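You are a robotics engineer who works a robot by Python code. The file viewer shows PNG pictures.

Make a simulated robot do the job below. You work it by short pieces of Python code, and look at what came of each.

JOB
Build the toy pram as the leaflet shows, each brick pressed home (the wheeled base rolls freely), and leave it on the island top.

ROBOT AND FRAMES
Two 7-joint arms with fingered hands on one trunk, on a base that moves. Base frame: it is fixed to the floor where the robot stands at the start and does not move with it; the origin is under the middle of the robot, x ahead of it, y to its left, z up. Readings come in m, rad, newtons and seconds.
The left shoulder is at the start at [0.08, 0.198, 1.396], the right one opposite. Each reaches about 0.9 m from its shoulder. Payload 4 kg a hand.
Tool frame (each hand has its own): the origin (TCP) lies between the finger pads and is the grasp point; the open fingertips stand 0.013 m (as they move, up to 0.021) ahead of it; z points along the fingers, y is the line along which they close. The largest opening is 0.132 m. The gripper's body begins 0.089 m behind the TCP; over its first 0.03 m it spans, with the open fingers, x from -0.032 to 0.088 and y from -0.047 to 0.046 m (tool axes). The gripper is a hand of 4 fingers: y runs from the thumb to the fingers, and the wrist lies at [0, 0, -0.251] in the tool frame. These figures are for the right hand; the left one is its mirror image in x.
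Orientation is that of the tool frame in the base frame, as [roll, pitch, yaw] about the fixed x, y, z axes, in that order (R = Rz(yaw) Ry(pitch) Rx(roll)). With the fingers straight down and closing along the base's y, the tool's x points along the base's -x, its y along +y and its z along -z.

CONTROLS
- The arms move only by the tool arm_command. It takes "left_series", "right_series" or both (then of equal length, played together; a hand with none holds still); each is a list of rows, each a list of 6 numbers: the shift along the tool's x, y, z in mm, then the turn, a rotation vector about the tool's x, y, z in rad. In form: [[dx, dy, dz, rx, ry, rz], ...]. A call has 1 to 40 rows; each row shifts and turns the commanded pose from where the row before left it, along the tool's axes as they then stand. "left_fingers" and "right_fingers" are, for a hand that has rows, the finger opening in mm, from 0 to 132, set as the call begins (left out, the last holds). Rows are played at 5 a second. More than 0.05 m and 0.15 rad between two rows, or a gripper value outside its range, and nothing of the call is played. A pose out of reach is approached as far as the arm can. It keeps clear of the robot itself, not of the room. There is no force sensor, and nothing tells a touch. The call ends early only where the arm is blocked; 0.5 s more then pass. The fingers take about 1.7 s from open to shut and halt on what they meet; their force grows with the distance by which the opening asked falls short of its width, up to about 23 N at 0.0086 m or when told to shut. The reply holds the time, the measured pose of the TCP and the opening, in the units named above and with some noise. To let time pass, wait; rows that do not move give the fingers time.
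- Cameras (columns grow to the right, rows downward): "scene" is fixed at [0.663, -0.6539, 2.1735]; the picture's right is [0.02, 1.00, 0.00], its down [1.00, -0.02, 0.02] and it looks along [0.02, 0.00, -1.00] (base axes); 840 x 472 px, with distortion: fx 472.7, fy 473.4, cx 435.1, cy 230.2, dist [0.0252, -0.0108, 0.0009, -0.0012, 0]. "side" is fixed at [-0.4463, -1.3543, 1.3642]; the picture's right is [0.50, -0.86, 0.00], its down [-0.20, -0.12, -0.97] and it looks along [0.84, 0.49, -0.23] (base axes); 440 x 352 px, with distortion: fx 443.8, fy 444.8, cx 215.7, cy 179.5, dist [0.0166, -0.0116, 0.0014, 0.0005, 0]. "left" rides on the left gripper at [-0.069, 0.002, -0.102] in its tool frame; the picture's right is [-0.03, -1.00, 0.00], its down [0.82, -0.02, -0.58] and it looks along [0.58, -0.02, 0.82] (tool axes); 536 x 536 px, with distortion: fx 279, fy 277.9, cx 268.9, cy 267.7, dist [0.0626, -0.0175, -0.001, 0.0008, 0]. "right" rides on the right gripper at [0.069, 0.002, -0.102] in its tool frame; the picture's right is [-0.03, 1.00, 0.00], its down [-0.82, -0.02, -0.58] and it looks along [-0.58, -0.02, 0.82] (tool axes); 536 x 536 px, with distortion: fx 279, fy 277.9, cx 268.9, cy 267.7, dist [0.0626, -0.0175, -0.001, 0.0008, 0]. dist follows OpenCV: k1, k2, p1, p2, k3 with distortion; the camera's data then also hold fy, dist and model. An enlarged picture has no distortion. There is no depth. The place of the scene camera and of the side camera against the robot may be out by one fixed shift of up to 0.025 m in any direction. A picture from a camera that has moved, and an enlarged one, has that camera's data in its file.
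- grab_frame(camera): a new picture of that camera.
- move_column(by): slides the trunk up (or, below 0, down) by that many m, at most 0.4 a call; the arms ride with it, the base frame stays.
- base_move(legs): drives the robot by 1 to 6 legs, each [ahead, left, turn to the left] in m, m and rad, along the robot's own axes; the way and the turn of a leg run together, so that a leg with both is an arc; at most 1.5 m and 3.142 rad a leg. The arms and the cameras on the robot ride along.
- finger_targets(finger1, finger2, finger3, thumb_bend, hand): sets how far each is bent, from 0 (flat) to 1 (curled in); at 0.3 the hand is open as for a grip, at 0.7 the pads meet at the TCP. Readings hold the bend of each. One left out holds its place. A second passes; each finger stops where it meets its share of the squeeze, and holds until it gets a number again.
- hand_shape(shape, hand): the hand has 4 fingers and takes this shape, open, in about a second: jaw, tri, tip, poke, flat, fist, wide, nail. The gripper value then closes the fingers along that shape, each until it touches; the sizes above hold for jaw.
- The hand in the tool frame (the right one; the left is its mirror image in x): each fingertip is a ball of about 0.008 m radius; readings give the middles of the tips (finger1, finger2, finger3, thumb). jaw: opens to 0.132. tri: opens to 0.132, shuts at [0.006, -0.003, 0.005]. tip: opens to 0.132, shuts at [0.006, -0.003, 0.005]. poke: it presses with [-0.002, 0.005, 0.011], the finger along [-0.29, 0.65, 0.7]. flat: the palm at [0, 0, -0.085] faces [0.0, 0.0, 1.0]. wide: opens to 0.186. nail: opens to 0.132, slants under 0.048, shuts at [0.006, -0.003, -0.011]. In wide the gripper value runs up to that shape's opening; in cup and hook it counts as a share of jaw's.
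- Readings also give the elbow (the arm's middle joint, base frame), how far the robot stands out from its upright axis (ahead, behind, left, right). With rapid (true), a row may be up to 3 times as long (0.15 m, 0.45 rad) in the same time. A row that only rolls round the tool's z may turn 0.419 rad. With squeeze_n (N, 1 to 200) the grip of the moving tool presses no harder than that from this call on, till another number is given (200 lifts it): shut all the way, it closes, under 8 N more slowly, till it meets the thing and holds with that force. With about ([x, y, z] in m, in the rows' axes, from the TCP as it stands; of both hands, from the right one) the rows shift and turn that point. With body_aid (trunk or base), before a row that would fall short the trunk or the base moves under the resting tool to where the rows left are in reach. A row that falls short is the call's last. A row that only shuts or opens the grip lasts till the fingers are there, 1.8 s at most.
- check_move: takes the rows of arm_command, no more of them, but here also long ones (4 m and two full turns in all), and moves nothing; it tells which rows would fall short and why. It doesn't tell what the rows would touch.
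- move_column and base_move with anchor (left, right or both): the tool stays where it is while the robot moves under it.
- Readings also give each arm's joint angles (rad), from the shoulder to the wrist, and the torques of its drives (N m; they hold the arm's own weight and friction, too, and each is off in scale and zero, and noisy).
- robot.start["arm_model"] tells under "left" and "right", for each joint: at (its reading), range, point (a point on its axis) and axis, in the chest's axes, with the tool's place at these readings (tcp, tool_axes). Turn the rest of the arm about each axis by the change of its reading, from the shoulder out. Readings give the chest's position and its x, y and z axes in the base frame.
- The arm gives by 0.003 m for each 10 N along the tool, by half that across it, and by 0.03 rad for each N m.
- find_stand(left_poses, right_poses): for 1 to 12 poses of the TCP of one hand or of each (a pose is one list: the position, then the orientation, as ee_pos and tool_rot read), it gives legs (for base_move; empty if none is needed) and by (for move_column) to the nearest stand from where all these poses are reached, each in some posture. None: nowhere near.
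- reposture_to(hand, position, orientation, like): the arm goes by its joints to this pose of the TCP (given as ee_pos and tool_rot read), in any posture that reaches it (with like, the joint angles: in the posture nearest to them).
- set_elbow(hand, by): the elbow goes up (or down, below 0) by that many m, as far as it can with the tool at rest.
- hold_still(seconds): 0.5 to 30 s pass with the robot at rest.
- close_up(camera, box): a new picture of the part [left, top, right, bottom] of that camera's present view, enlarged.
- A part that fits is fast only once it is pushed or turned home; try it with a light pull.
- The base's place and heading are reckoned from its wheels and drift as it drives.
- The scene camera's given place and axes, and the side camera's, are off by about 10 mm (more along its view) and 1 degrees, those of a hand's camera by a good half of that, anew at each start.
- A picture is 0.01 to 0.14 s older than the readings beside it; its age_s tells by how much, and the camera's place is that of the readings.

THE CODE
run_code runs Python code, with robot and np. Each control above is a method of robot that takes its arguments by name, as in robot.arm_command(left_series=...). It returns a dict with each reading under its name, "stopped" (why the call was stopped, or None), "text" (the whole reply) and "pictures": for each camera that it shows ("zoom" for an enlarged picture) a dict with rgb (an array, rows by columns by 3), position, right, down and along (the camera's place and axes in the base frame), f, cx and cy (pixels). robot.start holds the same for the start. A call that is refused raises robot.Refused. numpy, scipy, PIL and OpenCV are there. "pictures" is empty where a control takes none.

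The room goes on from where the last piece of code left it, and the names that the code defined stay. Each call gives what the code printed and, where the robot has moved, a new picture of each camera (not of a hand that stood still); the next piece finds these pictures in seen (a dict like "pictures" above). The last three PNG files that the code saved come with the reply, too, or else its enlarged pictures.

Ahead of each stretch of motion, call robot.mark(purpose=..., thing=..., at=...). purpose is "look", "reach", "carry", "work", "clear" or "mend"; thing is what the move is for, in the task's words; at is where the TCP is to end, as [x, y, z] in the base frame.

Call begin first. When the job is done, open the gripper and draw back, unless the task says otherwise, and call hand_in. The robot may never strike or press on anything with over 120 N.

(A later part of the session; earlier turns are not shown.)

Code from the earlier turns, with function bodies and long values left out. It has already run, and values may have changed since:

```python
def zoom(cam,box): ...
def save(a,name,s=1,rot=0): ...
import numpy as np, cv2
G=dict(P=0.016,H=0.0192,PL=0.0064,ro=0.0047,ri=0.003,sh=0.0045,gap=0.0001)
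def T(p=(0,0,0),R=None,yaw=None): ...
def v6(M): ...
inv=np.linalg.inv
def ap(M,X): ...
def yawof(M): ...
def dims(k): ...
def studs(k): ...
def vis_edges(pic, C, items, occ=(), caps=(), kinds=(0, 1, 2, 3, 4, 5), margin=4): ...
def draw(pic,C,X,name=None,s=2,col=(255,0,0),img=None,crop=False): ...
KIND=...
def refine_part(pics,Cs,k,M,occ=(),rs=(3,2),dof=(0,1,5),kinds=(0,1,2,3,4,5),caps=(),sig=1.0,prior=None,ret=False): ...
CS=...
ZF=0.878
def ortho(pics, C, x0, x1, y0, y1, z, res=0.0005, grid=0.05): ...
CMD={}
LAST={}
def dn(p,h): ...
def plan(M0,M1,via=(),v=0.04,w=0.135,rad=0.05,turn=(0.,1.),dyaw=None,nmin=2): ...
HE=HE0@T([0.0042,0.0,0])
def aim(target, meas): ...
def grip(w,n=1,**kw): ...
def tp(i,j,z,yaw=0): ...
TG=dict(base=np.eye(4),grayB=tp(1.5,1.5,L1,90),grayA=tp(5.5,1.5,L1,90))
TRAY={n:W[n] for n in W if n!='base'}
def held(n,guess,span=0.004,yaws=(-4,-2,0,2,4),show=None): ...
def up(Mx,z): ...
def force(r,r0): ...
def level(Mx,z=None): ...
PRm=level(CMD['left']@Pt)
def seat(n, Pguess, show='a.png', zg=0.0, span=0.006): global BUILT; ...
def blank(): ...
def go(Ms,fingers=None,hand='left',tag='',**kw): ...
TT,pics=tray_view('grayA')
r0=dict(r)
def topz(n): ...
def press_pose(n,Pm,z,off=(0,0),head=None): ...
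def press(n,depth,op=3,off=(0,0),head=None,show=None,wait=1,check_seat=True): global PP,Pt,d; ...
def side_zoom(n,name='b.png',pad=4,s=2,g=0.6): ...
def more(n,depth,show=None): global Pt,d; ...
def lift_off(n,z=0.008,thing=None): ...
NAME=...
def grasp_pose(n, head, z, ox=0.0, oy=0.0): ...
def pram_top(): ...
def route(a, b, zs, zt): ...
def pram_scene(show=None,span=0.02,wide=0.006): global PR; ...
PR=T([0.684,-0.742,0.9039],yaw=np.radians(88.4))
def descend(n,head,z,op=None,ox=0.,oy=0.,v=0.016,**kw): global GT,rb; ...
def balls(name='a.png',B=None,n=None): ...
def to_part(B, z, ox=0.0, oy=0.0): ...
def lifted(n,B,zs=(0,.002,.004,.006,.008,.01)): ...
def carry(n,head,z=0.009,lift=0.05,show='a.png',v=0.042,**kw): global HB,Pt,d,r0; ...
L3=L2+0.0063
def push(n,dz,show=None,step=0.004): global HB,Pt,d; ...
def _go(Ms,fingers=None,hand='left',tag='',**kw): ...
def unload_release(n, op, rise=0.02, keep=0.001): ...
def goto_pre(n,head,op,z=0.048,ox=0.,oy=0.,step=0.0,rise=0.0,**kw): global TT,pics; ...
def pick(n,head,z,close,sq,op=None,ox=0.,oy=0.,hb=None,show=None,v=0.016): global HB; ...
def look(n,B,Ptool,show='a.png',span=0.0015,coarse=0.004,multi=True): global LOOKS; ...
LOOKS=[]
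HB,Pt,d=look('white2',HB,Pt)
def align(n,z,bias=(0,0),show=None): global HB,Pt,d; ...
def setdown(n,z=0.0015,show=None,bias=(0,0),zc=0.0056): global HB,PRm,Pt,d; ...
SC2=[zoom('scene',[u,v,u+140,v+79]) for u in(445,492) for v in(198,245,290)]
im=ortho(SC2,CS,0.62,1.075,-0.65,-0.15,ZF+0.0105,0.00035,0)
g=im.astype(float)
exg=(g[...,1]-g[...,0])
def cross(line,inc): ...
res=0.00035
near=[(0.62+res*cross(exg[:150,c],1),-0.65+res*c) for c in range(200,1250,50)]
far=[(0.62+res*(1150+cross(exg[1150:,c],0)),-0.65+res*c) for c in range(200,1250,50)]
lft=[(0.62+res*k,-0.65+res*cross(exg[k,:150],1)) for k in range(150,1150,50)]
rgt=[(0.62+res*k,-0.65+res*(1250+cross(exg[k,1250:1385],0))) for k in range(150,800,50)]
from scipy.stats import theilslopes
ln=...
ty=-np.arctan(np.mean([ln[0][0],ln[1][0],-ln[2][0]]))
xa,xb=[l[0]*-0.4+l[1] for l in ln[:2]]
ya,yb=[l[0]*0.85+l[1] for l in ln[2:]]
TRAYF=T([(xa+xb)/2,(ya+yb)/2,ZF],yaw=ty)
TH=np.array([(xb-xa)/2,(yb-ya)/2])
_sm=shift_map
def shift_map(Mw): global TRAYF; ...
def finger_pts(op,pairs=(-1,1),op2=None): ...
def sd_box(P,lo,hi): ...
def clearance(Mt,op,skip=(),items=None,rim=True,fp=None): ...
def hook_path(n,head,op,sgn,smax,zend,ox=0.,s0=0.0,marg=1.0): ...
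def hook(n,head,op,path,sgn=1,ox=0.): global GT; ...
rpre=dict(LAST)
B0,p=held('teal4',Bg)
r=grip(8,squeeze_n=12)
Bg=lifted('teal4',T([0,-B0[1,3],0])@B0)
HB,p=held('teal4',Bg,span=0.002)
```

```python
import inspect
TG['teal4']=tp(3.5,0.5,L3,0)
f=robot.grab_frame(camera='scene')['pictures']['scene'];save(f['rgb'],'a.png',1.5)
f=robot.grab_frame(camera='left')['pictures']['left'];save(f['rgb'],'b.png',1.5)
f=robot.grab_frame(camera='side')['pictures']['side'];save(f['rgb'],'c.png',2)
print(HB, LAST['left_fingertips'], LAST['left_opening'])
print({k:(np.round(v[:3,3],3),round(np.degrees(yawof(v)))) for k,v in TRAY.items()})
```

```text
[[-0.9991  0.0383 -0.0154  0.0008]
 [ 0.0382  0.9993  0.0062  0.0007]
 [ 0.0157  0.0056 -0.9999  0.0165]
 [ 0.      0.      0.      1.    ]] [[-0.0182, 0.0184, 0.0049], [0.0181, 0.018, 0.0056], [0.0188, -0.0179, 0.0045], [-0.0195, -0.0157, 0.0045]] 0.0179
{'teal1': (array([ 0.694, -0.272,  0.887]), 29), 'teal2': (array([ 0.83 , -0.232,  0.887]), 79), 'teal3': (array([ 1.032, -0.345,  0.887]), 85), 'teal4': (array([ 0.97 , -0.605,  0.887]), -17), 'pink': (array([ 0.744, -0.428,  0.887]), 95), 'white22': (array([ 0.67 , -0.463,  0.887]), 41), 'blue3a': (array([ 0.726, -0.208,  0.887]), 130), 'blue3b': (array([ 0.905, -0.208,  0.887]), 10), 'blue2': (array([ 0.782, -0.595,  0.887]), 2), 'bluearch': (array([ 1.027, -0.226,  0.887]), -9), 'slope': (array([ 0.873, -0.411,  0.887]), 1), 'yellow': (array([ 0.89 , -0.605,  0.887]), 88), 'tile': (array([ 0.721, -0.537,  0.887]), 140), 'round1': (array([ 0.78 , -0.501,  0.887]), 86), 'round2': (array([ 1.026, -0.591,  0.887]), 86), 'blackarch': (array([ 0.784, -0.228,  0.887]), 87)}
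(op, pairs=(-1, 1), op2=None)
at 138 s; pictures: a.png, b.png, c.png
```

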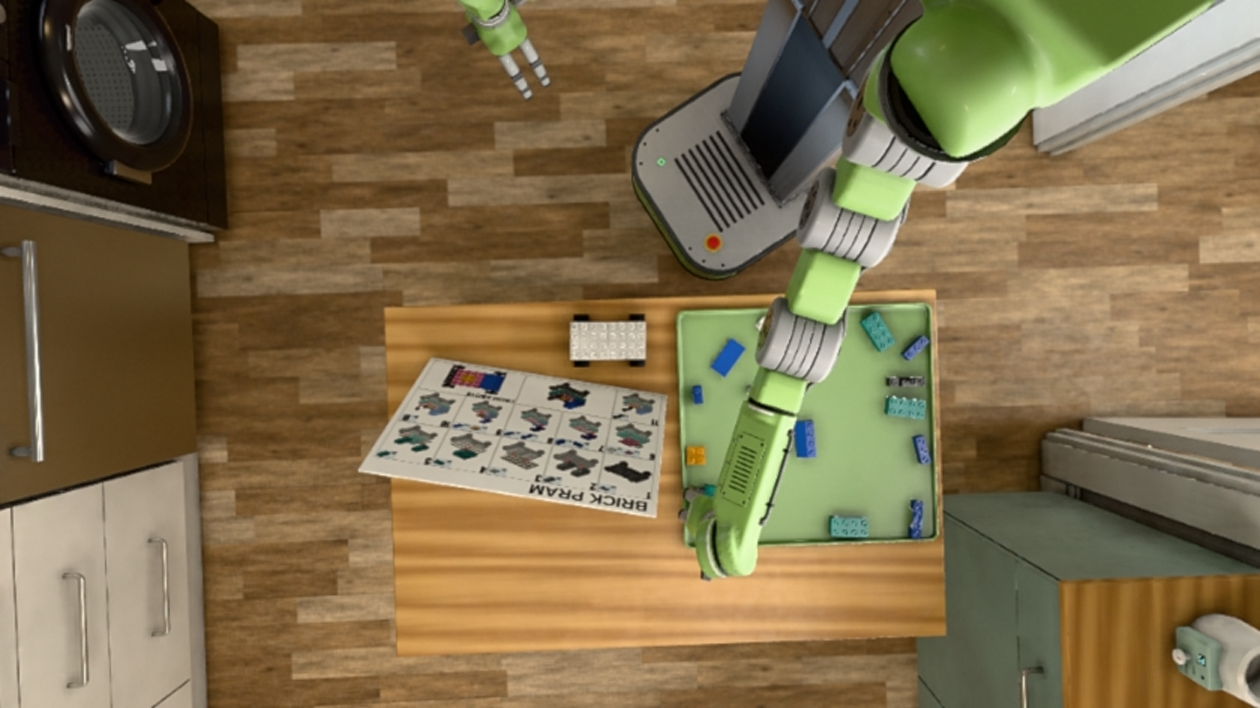

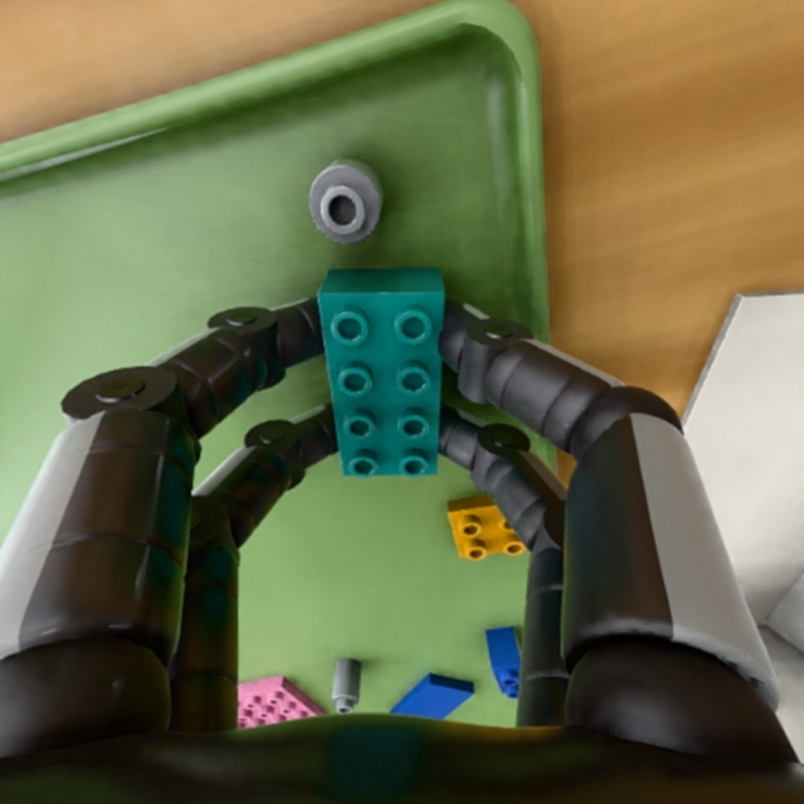

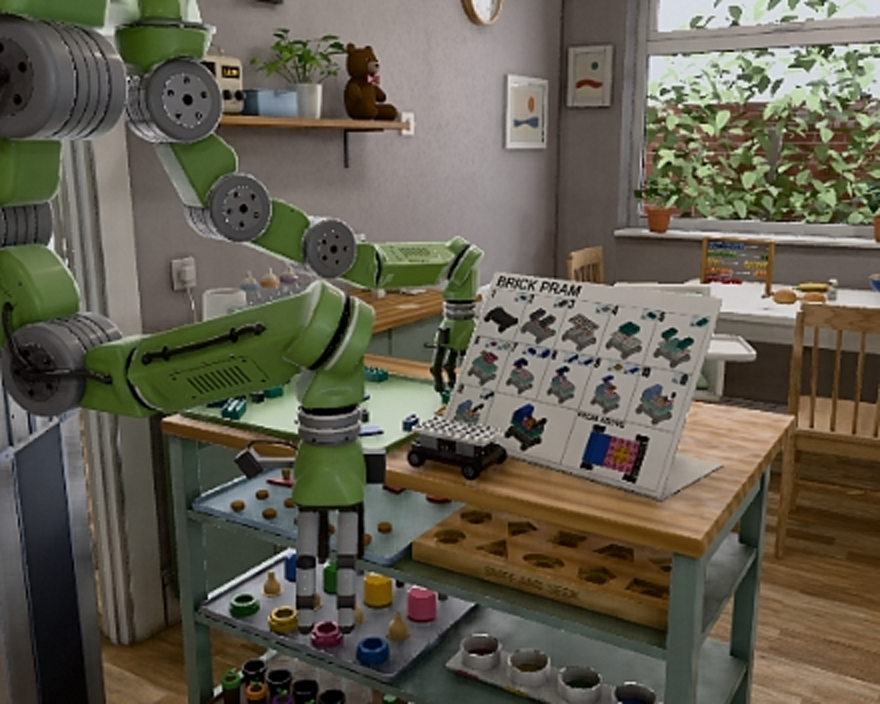

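```python
r=carry('teal4',87,z=0.009)
print(LAST['left_fingertips'])
```

```text
scene pram: score 0.69 fit 0.20/2343 [ 0.6769 -0.7436  0.9073] 86.49
rows 17 leaflet 0.041 q2 -0.41 heading 84.3
hover teal4 rows 17 t 141.8 err [-4.8 -3.2 -0.7] open 17.8 
held teal4 score 0.59 fit 0.32 N 489 pos [ 0.8  0.5 16.7] vs guess [-0.1 -0.1 -0.2  5.6  5.1 -1.9]
pram 0.63 fit 0.33/915 sd [0.06 0.13 0.09] | OFF mm [0.38 2.47 9.07] mrad [-2.6  4.8 -1.3]
 true-cmd [-5.9 -1.6  2.3]
[[-0.0182, 0.0184, 0.0049], [0.0181, 0.018, 0.0056], [0.0188, -0.0179, 0.0045], [-0.0195, -0.0157, 0.0045]]
at 142 s; pictures: scene, left, side, a.png
```

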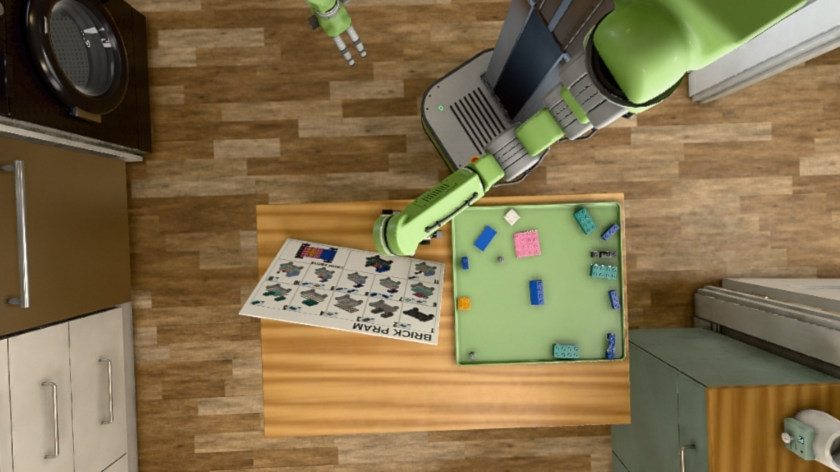

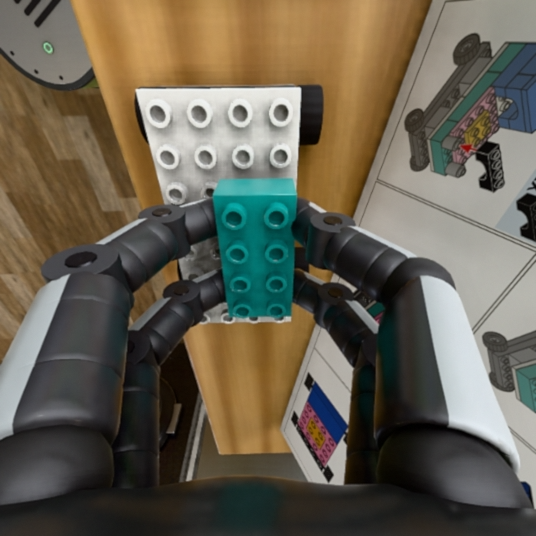

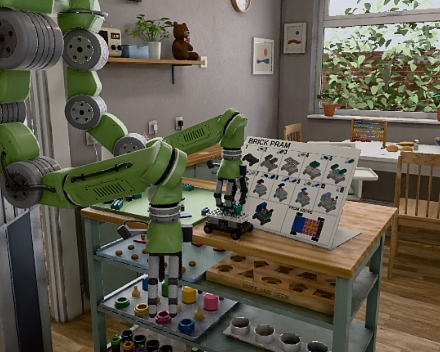

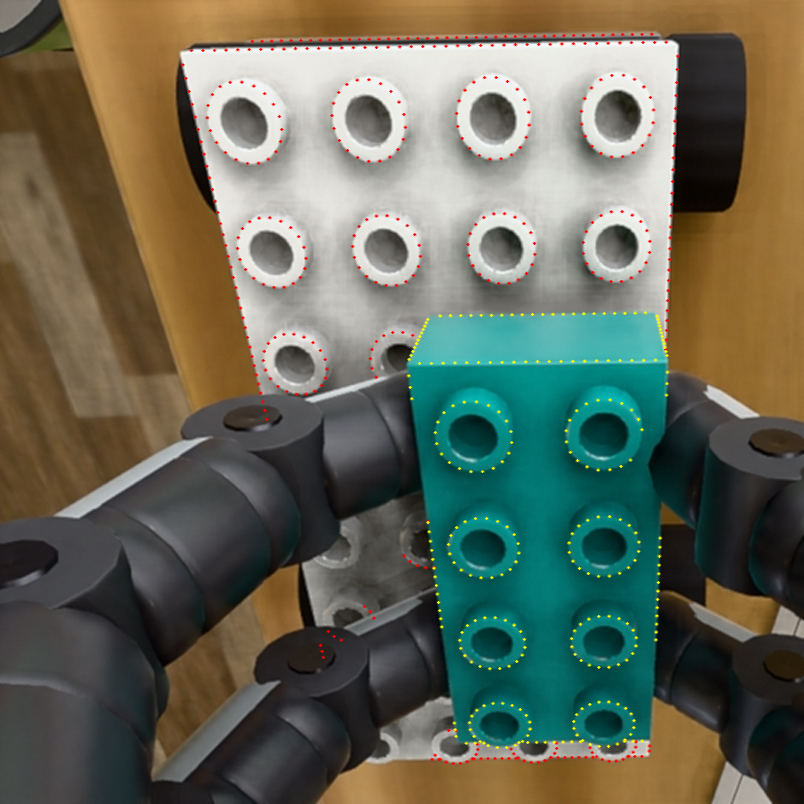

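```python
r=align('teal4',0.006)
if np.hypot(*d[:2])<0.0009: r=setdown('teal4',show='a.png')
else: blank()
```

```text
align rows 2 t 143.5 err [-3.  -2.3 -1.3] open 17.8 
held teal4 score 0.60 fit 0.32 N 490 pos [ 0.8  0.5 16.7] vs guess [ 0.  -0.   0.  -1.5 -0.4 -0.6]
pram 0.66 fit 0.33/996 sd [0.06 0.12 0.08] | OFF mm [ 0.17 -0.98  4.84] mrad [-1.1 -4.4 -2.5]
at 143 s; pictures: scene, left, side, n.png
```

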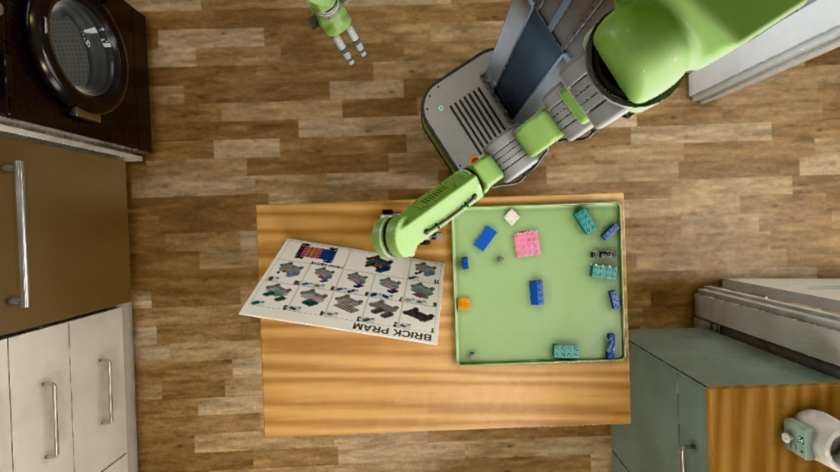

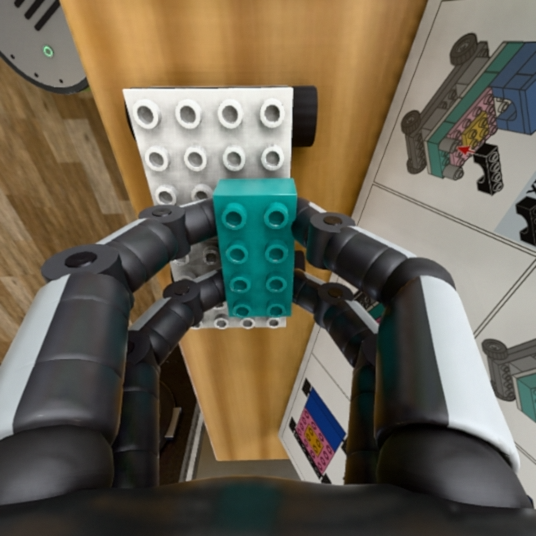

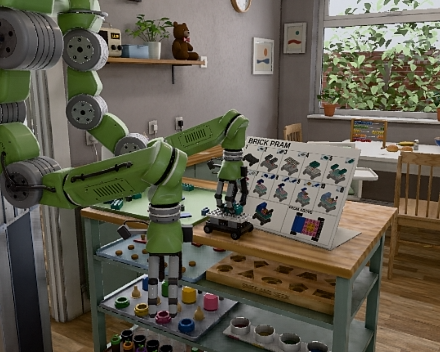

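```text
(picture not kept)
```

```python
r=setdown('teal4',zc=0.005,show='a.png')
```

```text
set down rows 3 t 144.3 err [-2.8 -2.1 -0.6] open 17.8 
held teal4 score 0.62 fit 0.34 N 486 pos [ 0.8  0.5 16.5] vs guess [-0.   0.   0.2  1.4  1.9 -0.3]
pram 0.65 fit 0.29/999 sd [0.06 0.11 0.08] | OFF mm [ 0.55 -0.31  3.83] mrad [-2.3  6.8 -2.3]
 F 2.9
at 145 s; pictures: scene, side, a.png
```

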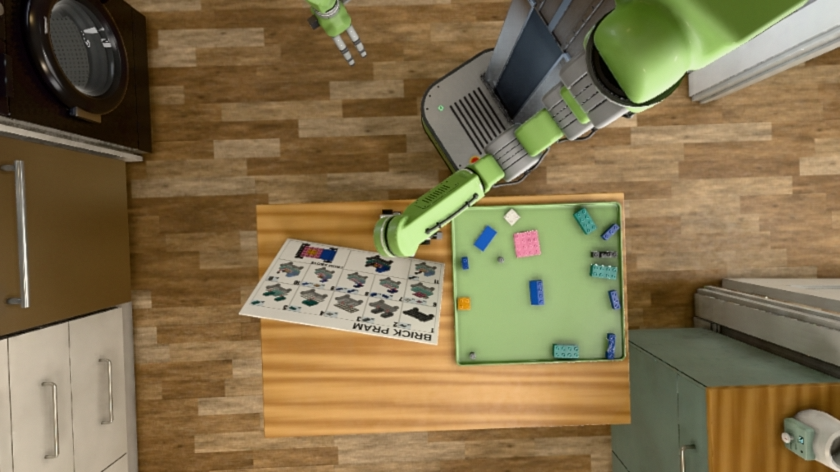

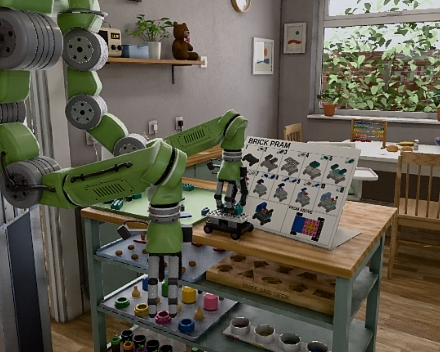

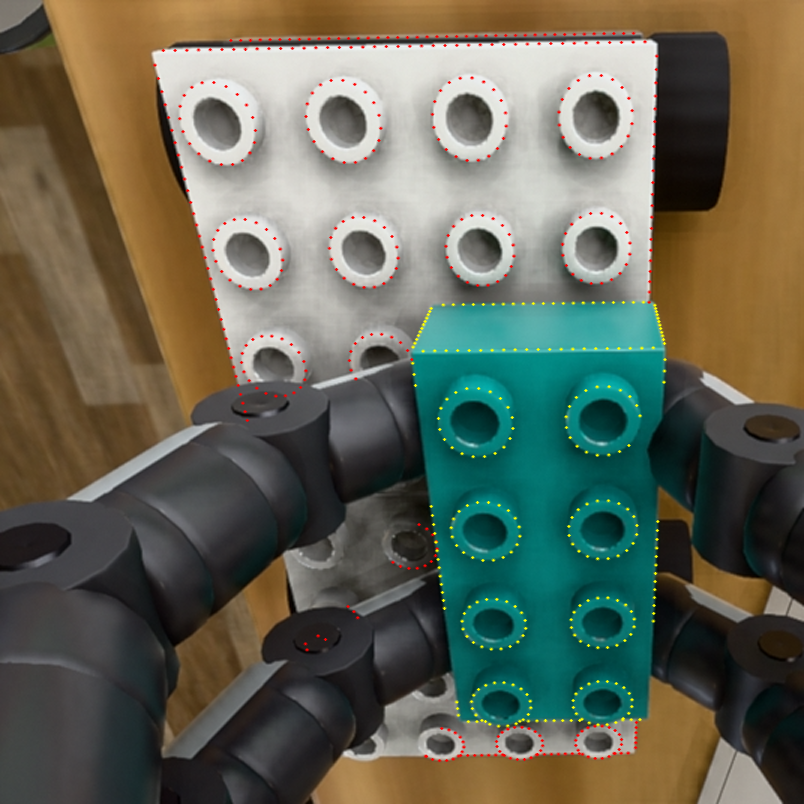

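```python
Cp=CMD['left'].copy();sh=PRm[:3,:3]@np.array([-0.0005,0.0002,0])
r=go([T(sh+[0,0,-0.001])@Cp,T(sh+[0,0,-0.004])@Cp],tag='push');print(force(r,r0),r['left_fingertips'])
HB,Pt,d=look('teal4',HB,Pt,show=None,span=0.002,coarse=0.002);blank()
```

```text
push rows 2 t 145.2 err [-2.8 -3.7  4.5] open 17.9 
9.7 [[-0.0182, 0.0184, 0.0049], [0.0181, 0.018, 0.0056], [0.0188, -0.0179, 0.0045], [-0.0195, -0.0157, 0.0045]]
held teal4 score 0.57 fit 0.32 N 490 pos [ 0.8  0.5 16.1] vs guess [ 0.  -0.   0.4  1.7 -3.5 -0.4]
pram 0.66 fit 0.30/972 sd [0.06 0.12 0.08] | OFF mm [ 0.54 -0.3   3.82] mrad [-2.4  6.5 -2.6]
at 146 s; pictures: scene, side, n.png
```

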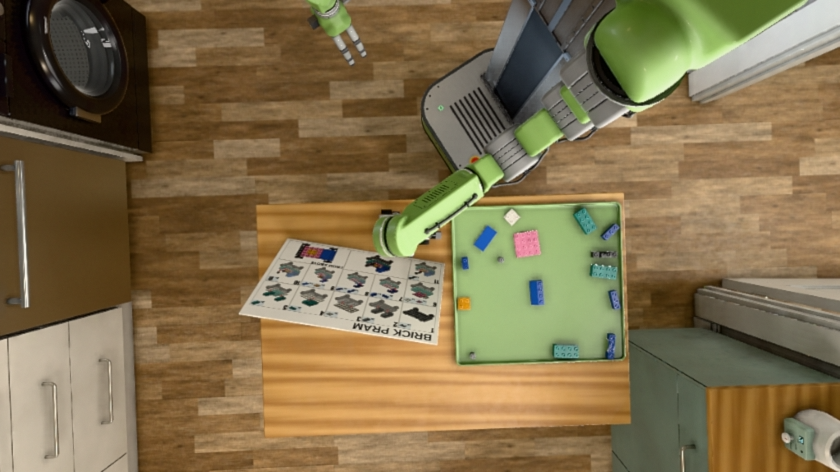

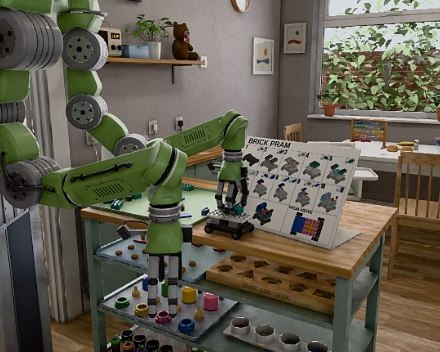

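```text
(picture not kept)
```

```python
r=push('teal4',0.013,show='a.png')
```

```text
push rows 4 t 146.5 err [-3.  -6.6 15.3] open 20.4 
 F 31.2 [[-0.0177, 0.019, 0.0037], [0.0181, 0.018, 0.0056], [0.0176, -0.0171, 0.0036], [-0.0195, -0.0157, 0.0045]]
held teal4 score 0.59 fit 0.34 N 499 pos [ 0.7  0.7 13.9] vs guess [ 0.   0.2  2.2  6.7 -9.3  0.1]
pram 0.64 fit 0.28/942 sd [0.06 0.11 0.08] | OFF mm [ 0.52 -0.31  3.78] mrad [-2.7  7.4 -2.4]
 give/roll [ -0.3   1.  -16.2  12.6 -18.4   1.7]
at 147 s; pictures: scene, side, a.png
```

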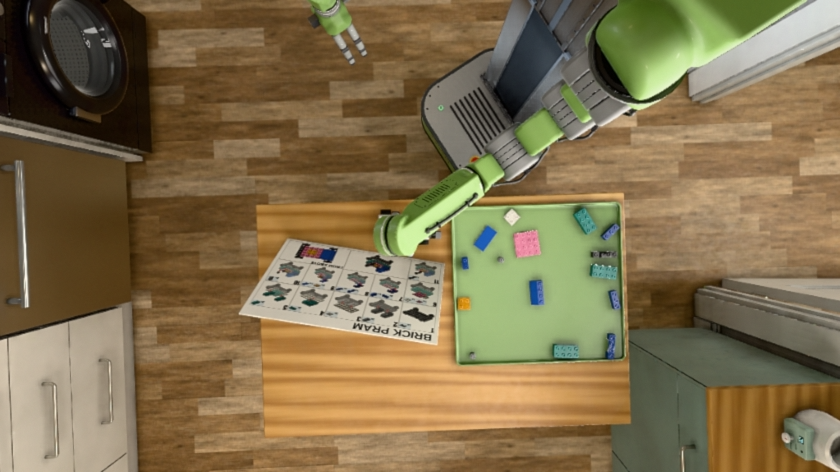

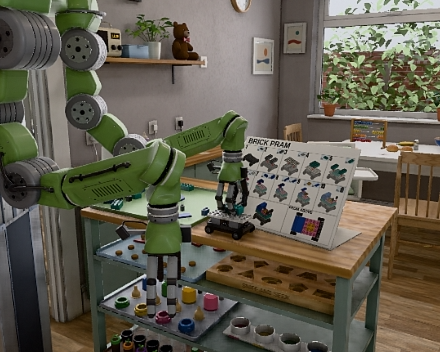

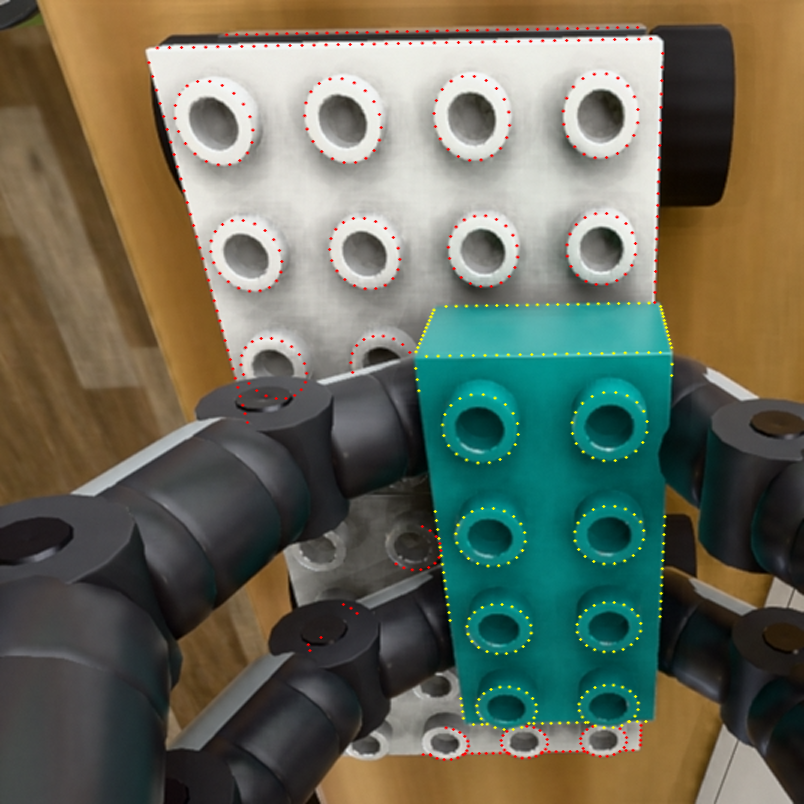

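```python
robot.mark(purpose='mend',thing=NAME['teal4'],at=[float(v) for v in up(CMD['left'],0.015)[:3,3]])
Cp=CMD['left'].copy();r=go([up(Cp,0.007),up(Cp,0.0145)],tag='ease');print(force(r,r0),r['left_fingertips'])
HB,Pt,d=look('teal4',HB,Pt,show=None,span=0.002,coarse=0.002)
Lk=LOOKS[-1];q,p=Lk['pics'];caps=Lk['caps']
for z in (0.0030,0.0034,0.0038,0.0044,0.0048):
    B0=Pt@TG['teal4']@T([0,0,z]);B,e,N=refine_part([p],[HE],KIND['teal4'],B0,rs=(6,4,3,2),dof=(0,1,5),caps=caps)
    dd=v6(inv(Pt)@B@inv(TG['teal4'])@T(TG['teal4'][:3,3]));dd[:3]-=TG['teal4'][:3,3];print(z,round(e,3),N,np.round(dd*1000,2))
X,Tn,K=vis_edges(p,HE,[(KIND['teal4'],HB)],(),caps,kinds=(0,1,2,3,4,5));draw(p,HE,X,'a.png',2)
side_zoom('teal4');print(G)
```

```text
ease rows 2 t 147.6 err [-2.8 -3.9  1. ] open 20.3 
3.2 [[-0.0181, 0.0192, 0.0052], [0.0181, 0.018, 0.0056], [0.0189, -0.0168, 0.0056], [-0.0195, -0.0157, 0.0045]]
held teal4 score 0.56 fit 0.32 N 497 pos [ 0.8  0.6 15. ] vs guess [-0.  -0.1 -1.1 -7.   9.7  0.6]
pram 0.64 fit 0.29/970 sd [0.06 0.11 0.08] | OFF mm [ 0.57 -0.3   3.86] mrad [-1.7  6.2 -1.9]
0.003 0.74 420 [ 0.03 -0.18  3.   -0.    0.   -0.64]
0.0034 0.619 480 [ 0.43 -0.23  3.4  -0.    0.   -2.58]
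0.0038 0.397 494 [ 0.66 -0.26  3.8  -0.    0.   -2.55]
0.0044 0.359 474 [ 1.08 -0.29  4.4  -0.    0.   -1.64]
0.0048 0.632 341 [ 0.9  -0.25  4.8  -0.    0.   -1.28]
{'P': 0.016, 'H': 0.0191, 'PL': 0.0063, 'ro': 0.00468, 'ri': 0.0029, 'sh': 0.0044, 'gap': 0.00012}
at 148 s; pictures: scene, side, a.png, b.png
```

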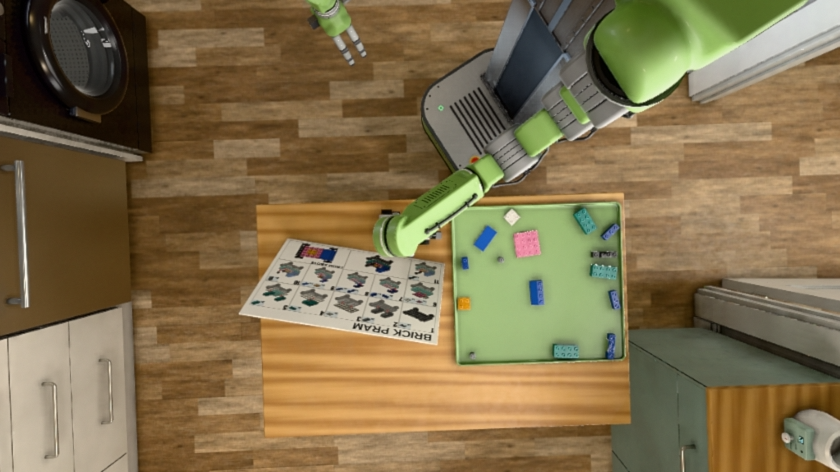

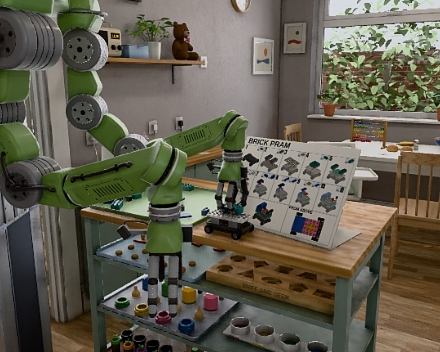

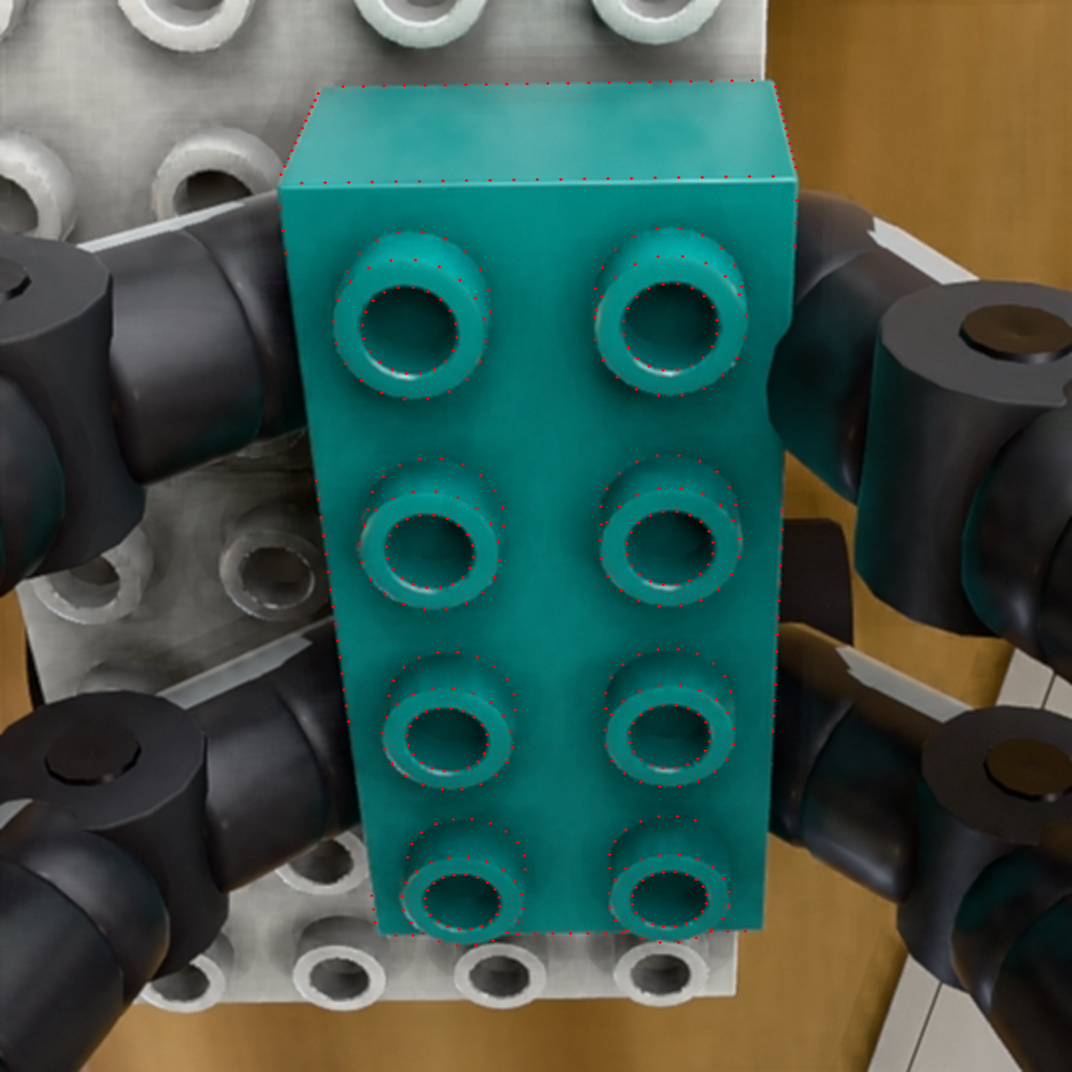

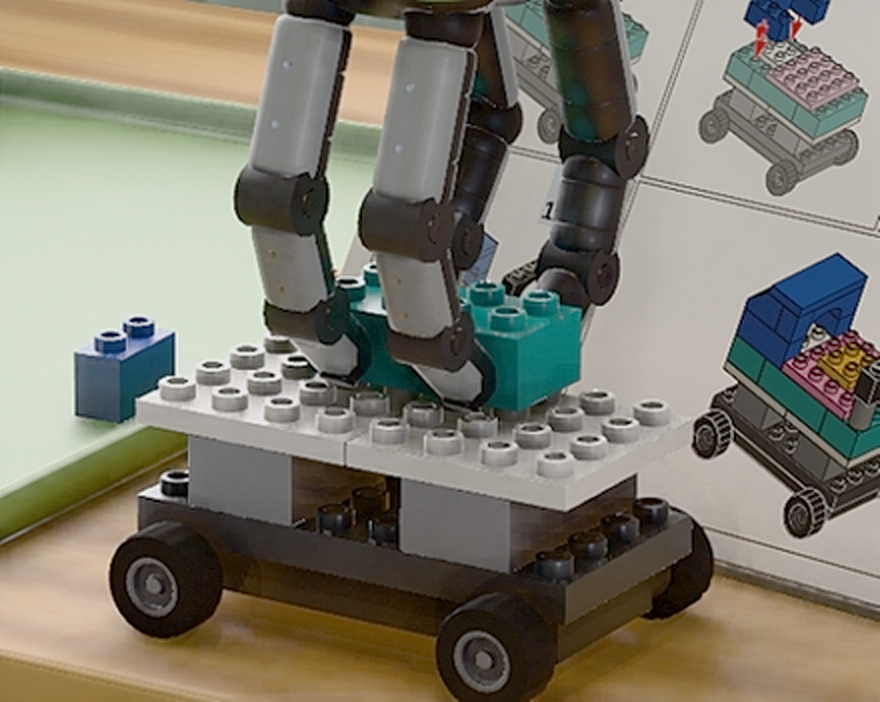

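```python
print(dn([0,0,0],0.0))
Cp=CMD['left'].copy();sh=PRm[:3,:3]@np.array([-0.0006,0.0003,0]);Pm=Cp@Pt
r=go([up(Cp,0.003),T(sh+[0,0,0.004])@Cp],tag='unstick');print(force(r,r0))
HB,Pt,d=look('teal4',HB,inv(up(CMD['left'],-0.002))@Pm,show=None,coarse=0.0015);blank()
```

```text
[[-1.  0.  0.  0.]
 [ 0.  1.  0.  0.]
 [ 0.  0. -1.  0.]
 [ 0.  0.  0.  1.]]
unstick rows 2 t 148.4 err [-3.  -1.9 -0.5] open 19.7 
-1.3
held teal4 score 0.56 fit 0.34 N 496 pos [ 0.7  0.6 15.3] vs guess [ 0.1  0.  -0.3  2.1 -8.9 -0.1]
pram 0.65 fit 0.32/991 sd [0.06 0.12 0.08] | OFF mm [0.13 0.39 4.54] mrad [ 3.8 -6.8 -2.2]
at 148 s; pictures: scene, side, n.png
```

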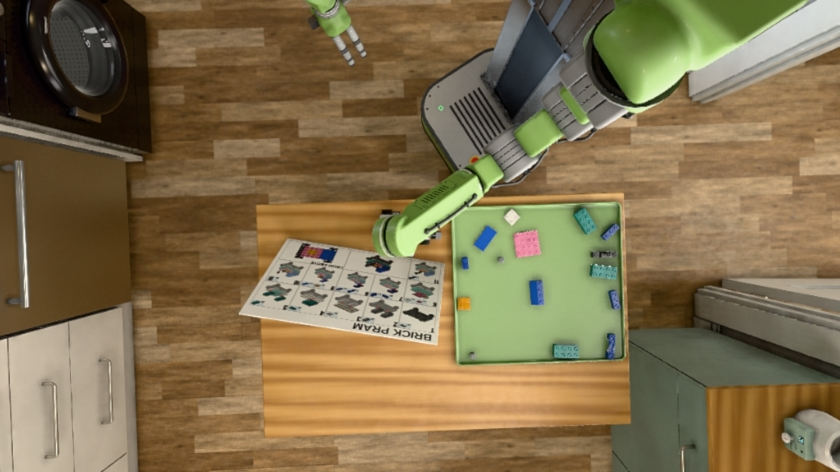

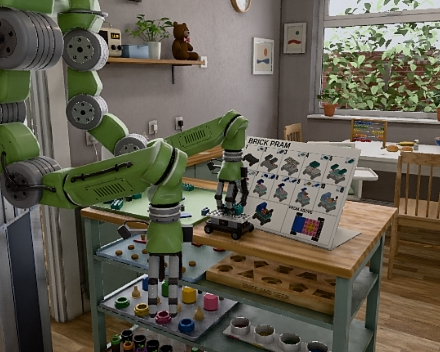

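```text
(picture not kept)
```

```python
robot.mark(purpose='work',thing=NAME['teal4'],at=[float(v) for v in up(CMD['left'],-0.005)[:3,3]])
Cp=CMD['left'].copy();PRm=Cp@Pt;sh=PRm[:3,:3]@np.array([-0.00085,-0.00015,0])
r=go([T(sh+[0,0,0.0002])@Cp,T(sh+[0,0,-0.001])@Cp,T(sh+[0,0,-0.0035])@Cp],tag='set down');print(force(r,r0))
HB,Pt,d=look('teal4',HB,inv(up(CMD['left'],0.002))@PRm,show=None,coarse=0.0015);blank()
```

```text
set down rows 3 t 149.4 err [-2.4 -2.6  0.7] open 19.8 
2.6
held teal4 score 0.61 fit 0.33 N 497 pos [ 0.7  0.6 15.1] vs guess [-0.  -0.1  0.2 -1.1  3.1  0.4]
pram 0.66 fit 0.31/987 sd [0.06 0.12 0.08] | OFF mm [-0.55 -0.02  3.23] mrad [ 1.3 -2.   0.4]
at 150 s; pictures: scene, side, n.png
```

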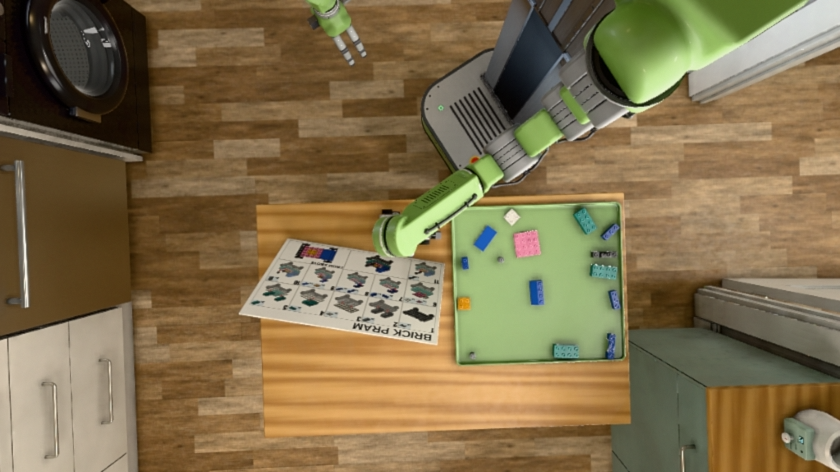

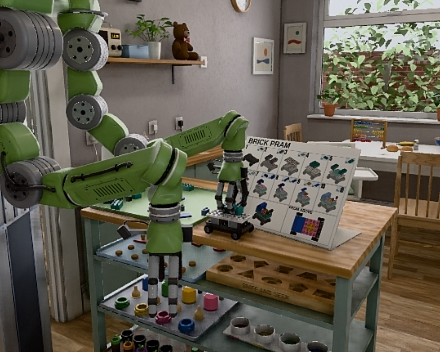

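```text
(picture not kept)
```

```python
r=push('teal4',0.018,show='a.png');side_zoom('teal4')
```

```text
push rows 5 t 151.0 err [-3.1 -5.9 16.9] open 21.1 
 F 32.8 [[-0.0177, 0.0185, 0.0043], [0.0177, 0.0173, 0.0038], [0.0178, -0.0182, 0.0049], [-0.0188, -0.0172, 0.005]]
held teal4 score 0.53 fit 0.32 N 497 pos [ 0.8 -0.2 13.8] vs guess [-0.2 -0.8  1.3 46.  -3.8 -3.2]
pram 0.65 fit 0.27/947 sd [0.06 0.11 0.08] | OFF mm [-0.56 -0.    2.16] mrad [51.1  9.9  1.3]
 give/roll [  0.4  -0.9 -17.7  -2.5 -17.2  -6.7]
at 151 s; pictures: scene, left, side, a.png, b.png
```

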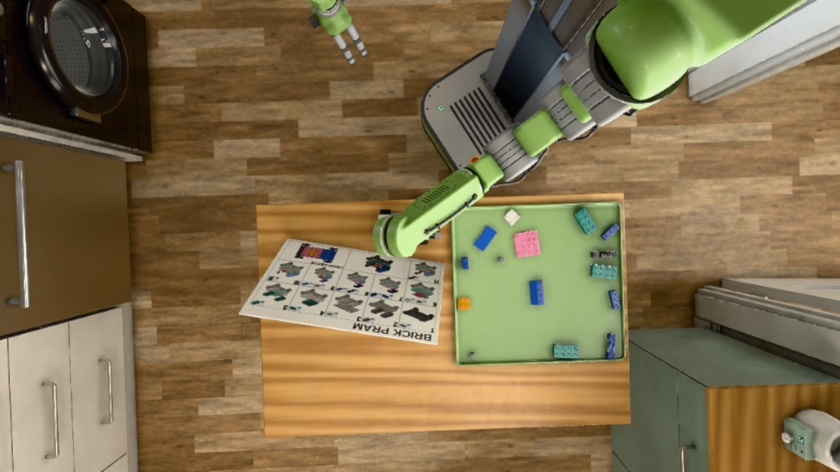

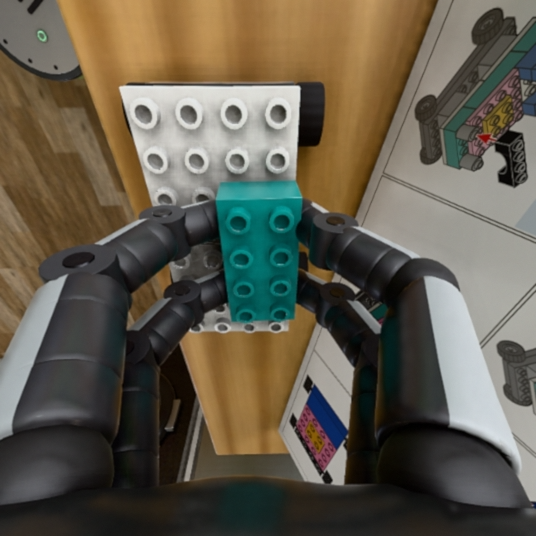

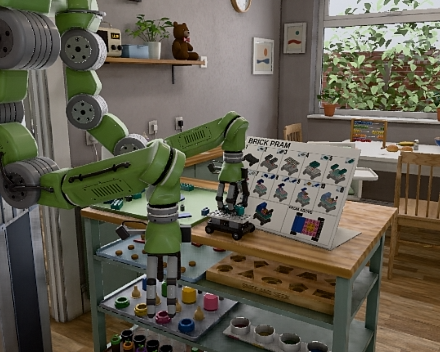

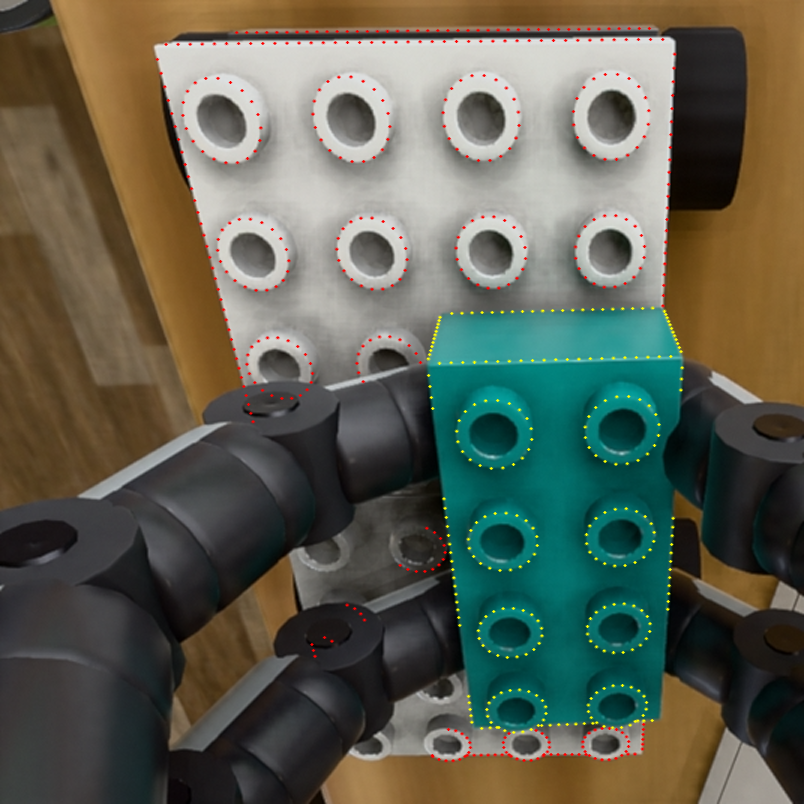

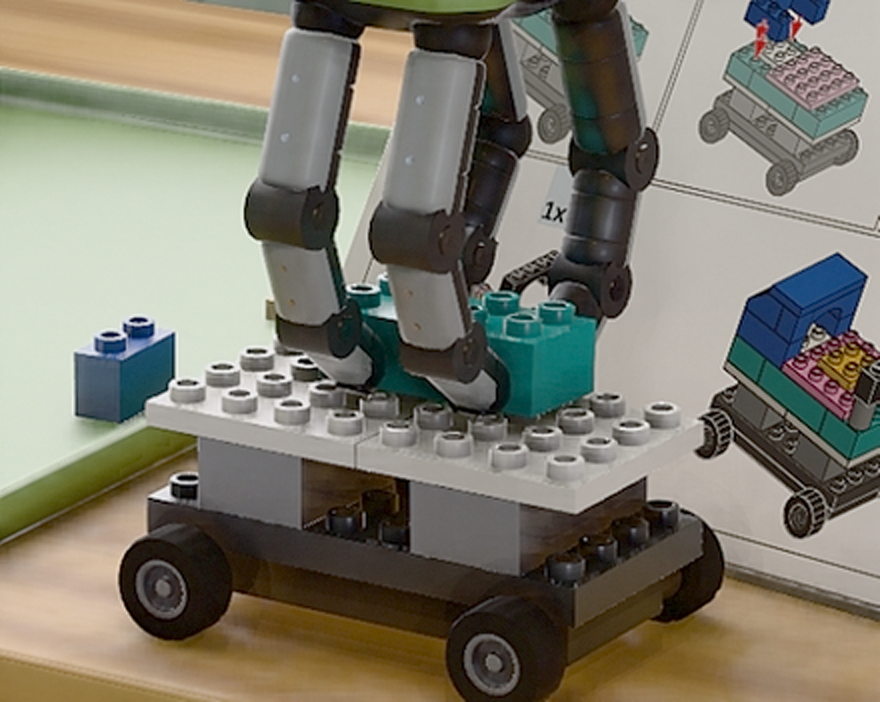

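```python
def unload(keep=0.0005):
    give=-v6(inv(PRm)@CMD['left']@Pt)[2];Cp=CMD['left'].copy();dz=give-keep;k=max(1,int(np.ceil(dz/0.009)))
    return go([up(Cp,x) for x in np.linspace(0,dz,k+1)[1:]],tag='unload')
def release2(n,op,z=0.012,off=(0,0),head=None,show=None,zg=0.002,v=0.014,Pm=None):
    global PRm,Pt,d,r0
    Cp=CMD['left'].copy();Pm=PRm if Pm is None else Pm;e=press_pose(n,Pm,z,off,head)
    r=go([up(Cp,0.0005),up(Cp,0.004)]+plan(up(Cp,0.004),e,[Cp[:3,3]+[0,0,0.8*(e[2,3]-Cp[2,3])]],v=v,rad=0.01,turn=(0.45,1)),fingers=op,tag='let go',squeeze_n=200);r0=dict(r)
    B_,Pt,d=seat(n,inv(CMD['left'])@Pm,show=show,zg=zg);print(' rolled',np.round(v6(inv(Pm)@CMD['left']@Pt)*1000,1));PRm=level(CMD['left']@Pt);return r
r=unload()
r=release2('teal4',37,show='a.png',zg=0.0022)
```

```text
unload rows 2 t 151.9 err [-3.6 -3.6 -0.4] open 20.1 
let go rows 6 t 154.6 err [-2.6 -1.9 -2.3] open 36.7 
seat teal4 pram 0.68/680 part 0.60 0.34/527 off mm [-0.54  1.71  2.33] mrad [47.3  3.4  2.6]
 rolled [-5.3  6.7 -0.6 -6.4  8.2 14.1]
at 155 s; pictures: scene, left, side, a.png
```

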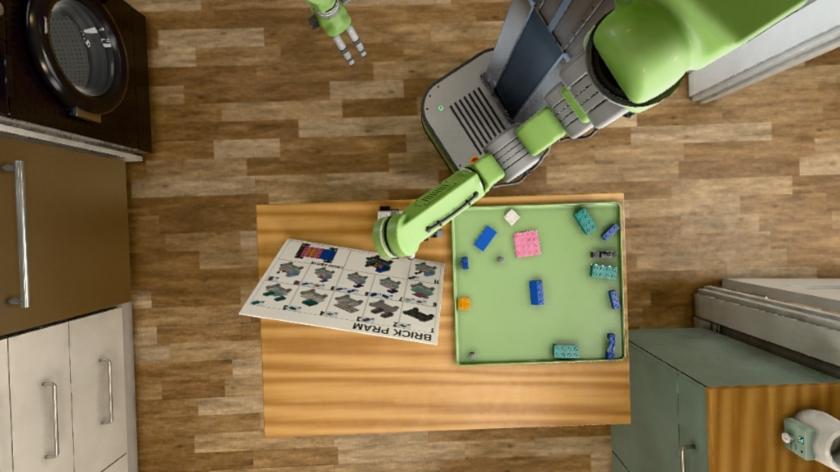

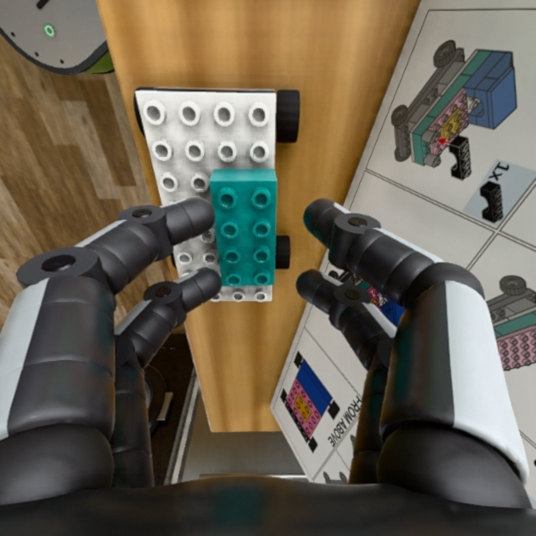

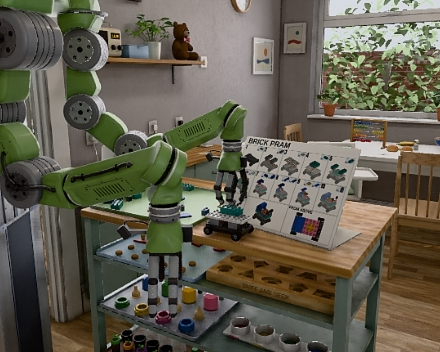

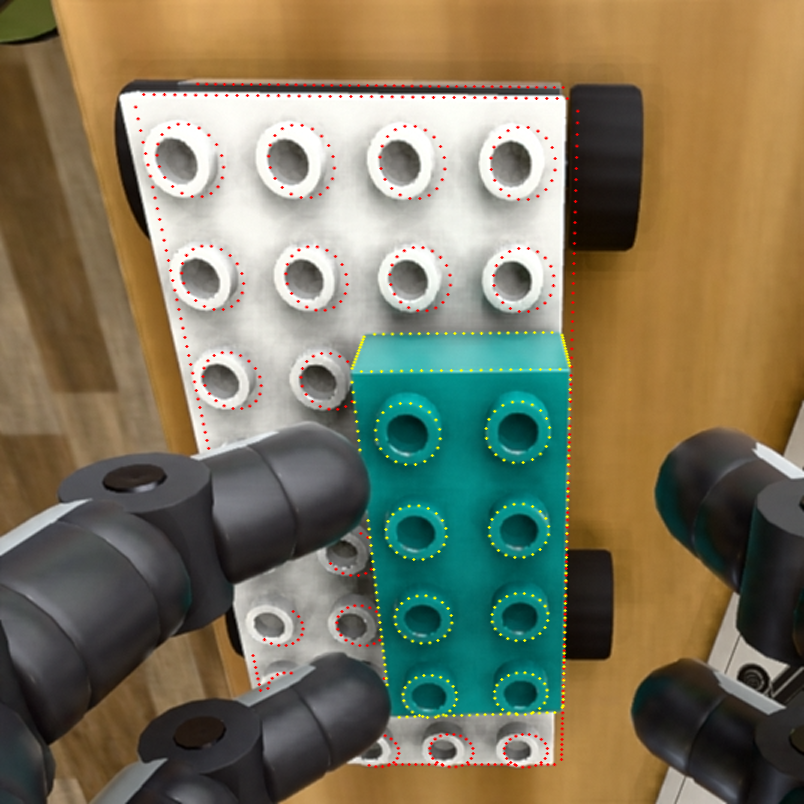

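```python
B_,Pt,d=seat('teal4',Pt@T([0,0.0017,0]),show='a.png',zg=0.0022,span=0.002);PRm=level(CMD['left']@Pt)
ps=pram_scene(show='b.png',wide=0.012)
print(PRm[:3,3]-PR[:3,3])
```

```text
seat teal4 pram 0.27/1312 part 0.55 0.32/528 off mm [-0.58 -0.04  1.96] mrad [48.9 10.2  2.7]
scene pram: score 0.06 fit 0.50/298 [ 0.6683 -0.7496  0.9073] 86.04
Traceback (most recent call last):
  File "code93", line 3, in <module>
    ps=pram_scene(show='b.png',wide=0.012)
  File "code61", line 14, in pram_scene
    assert best[0]>0.3;PR=P_;return ps
           ^^^^^^^^^^^
AssertionError
at 155 s; pictures: a.png, b.png
```

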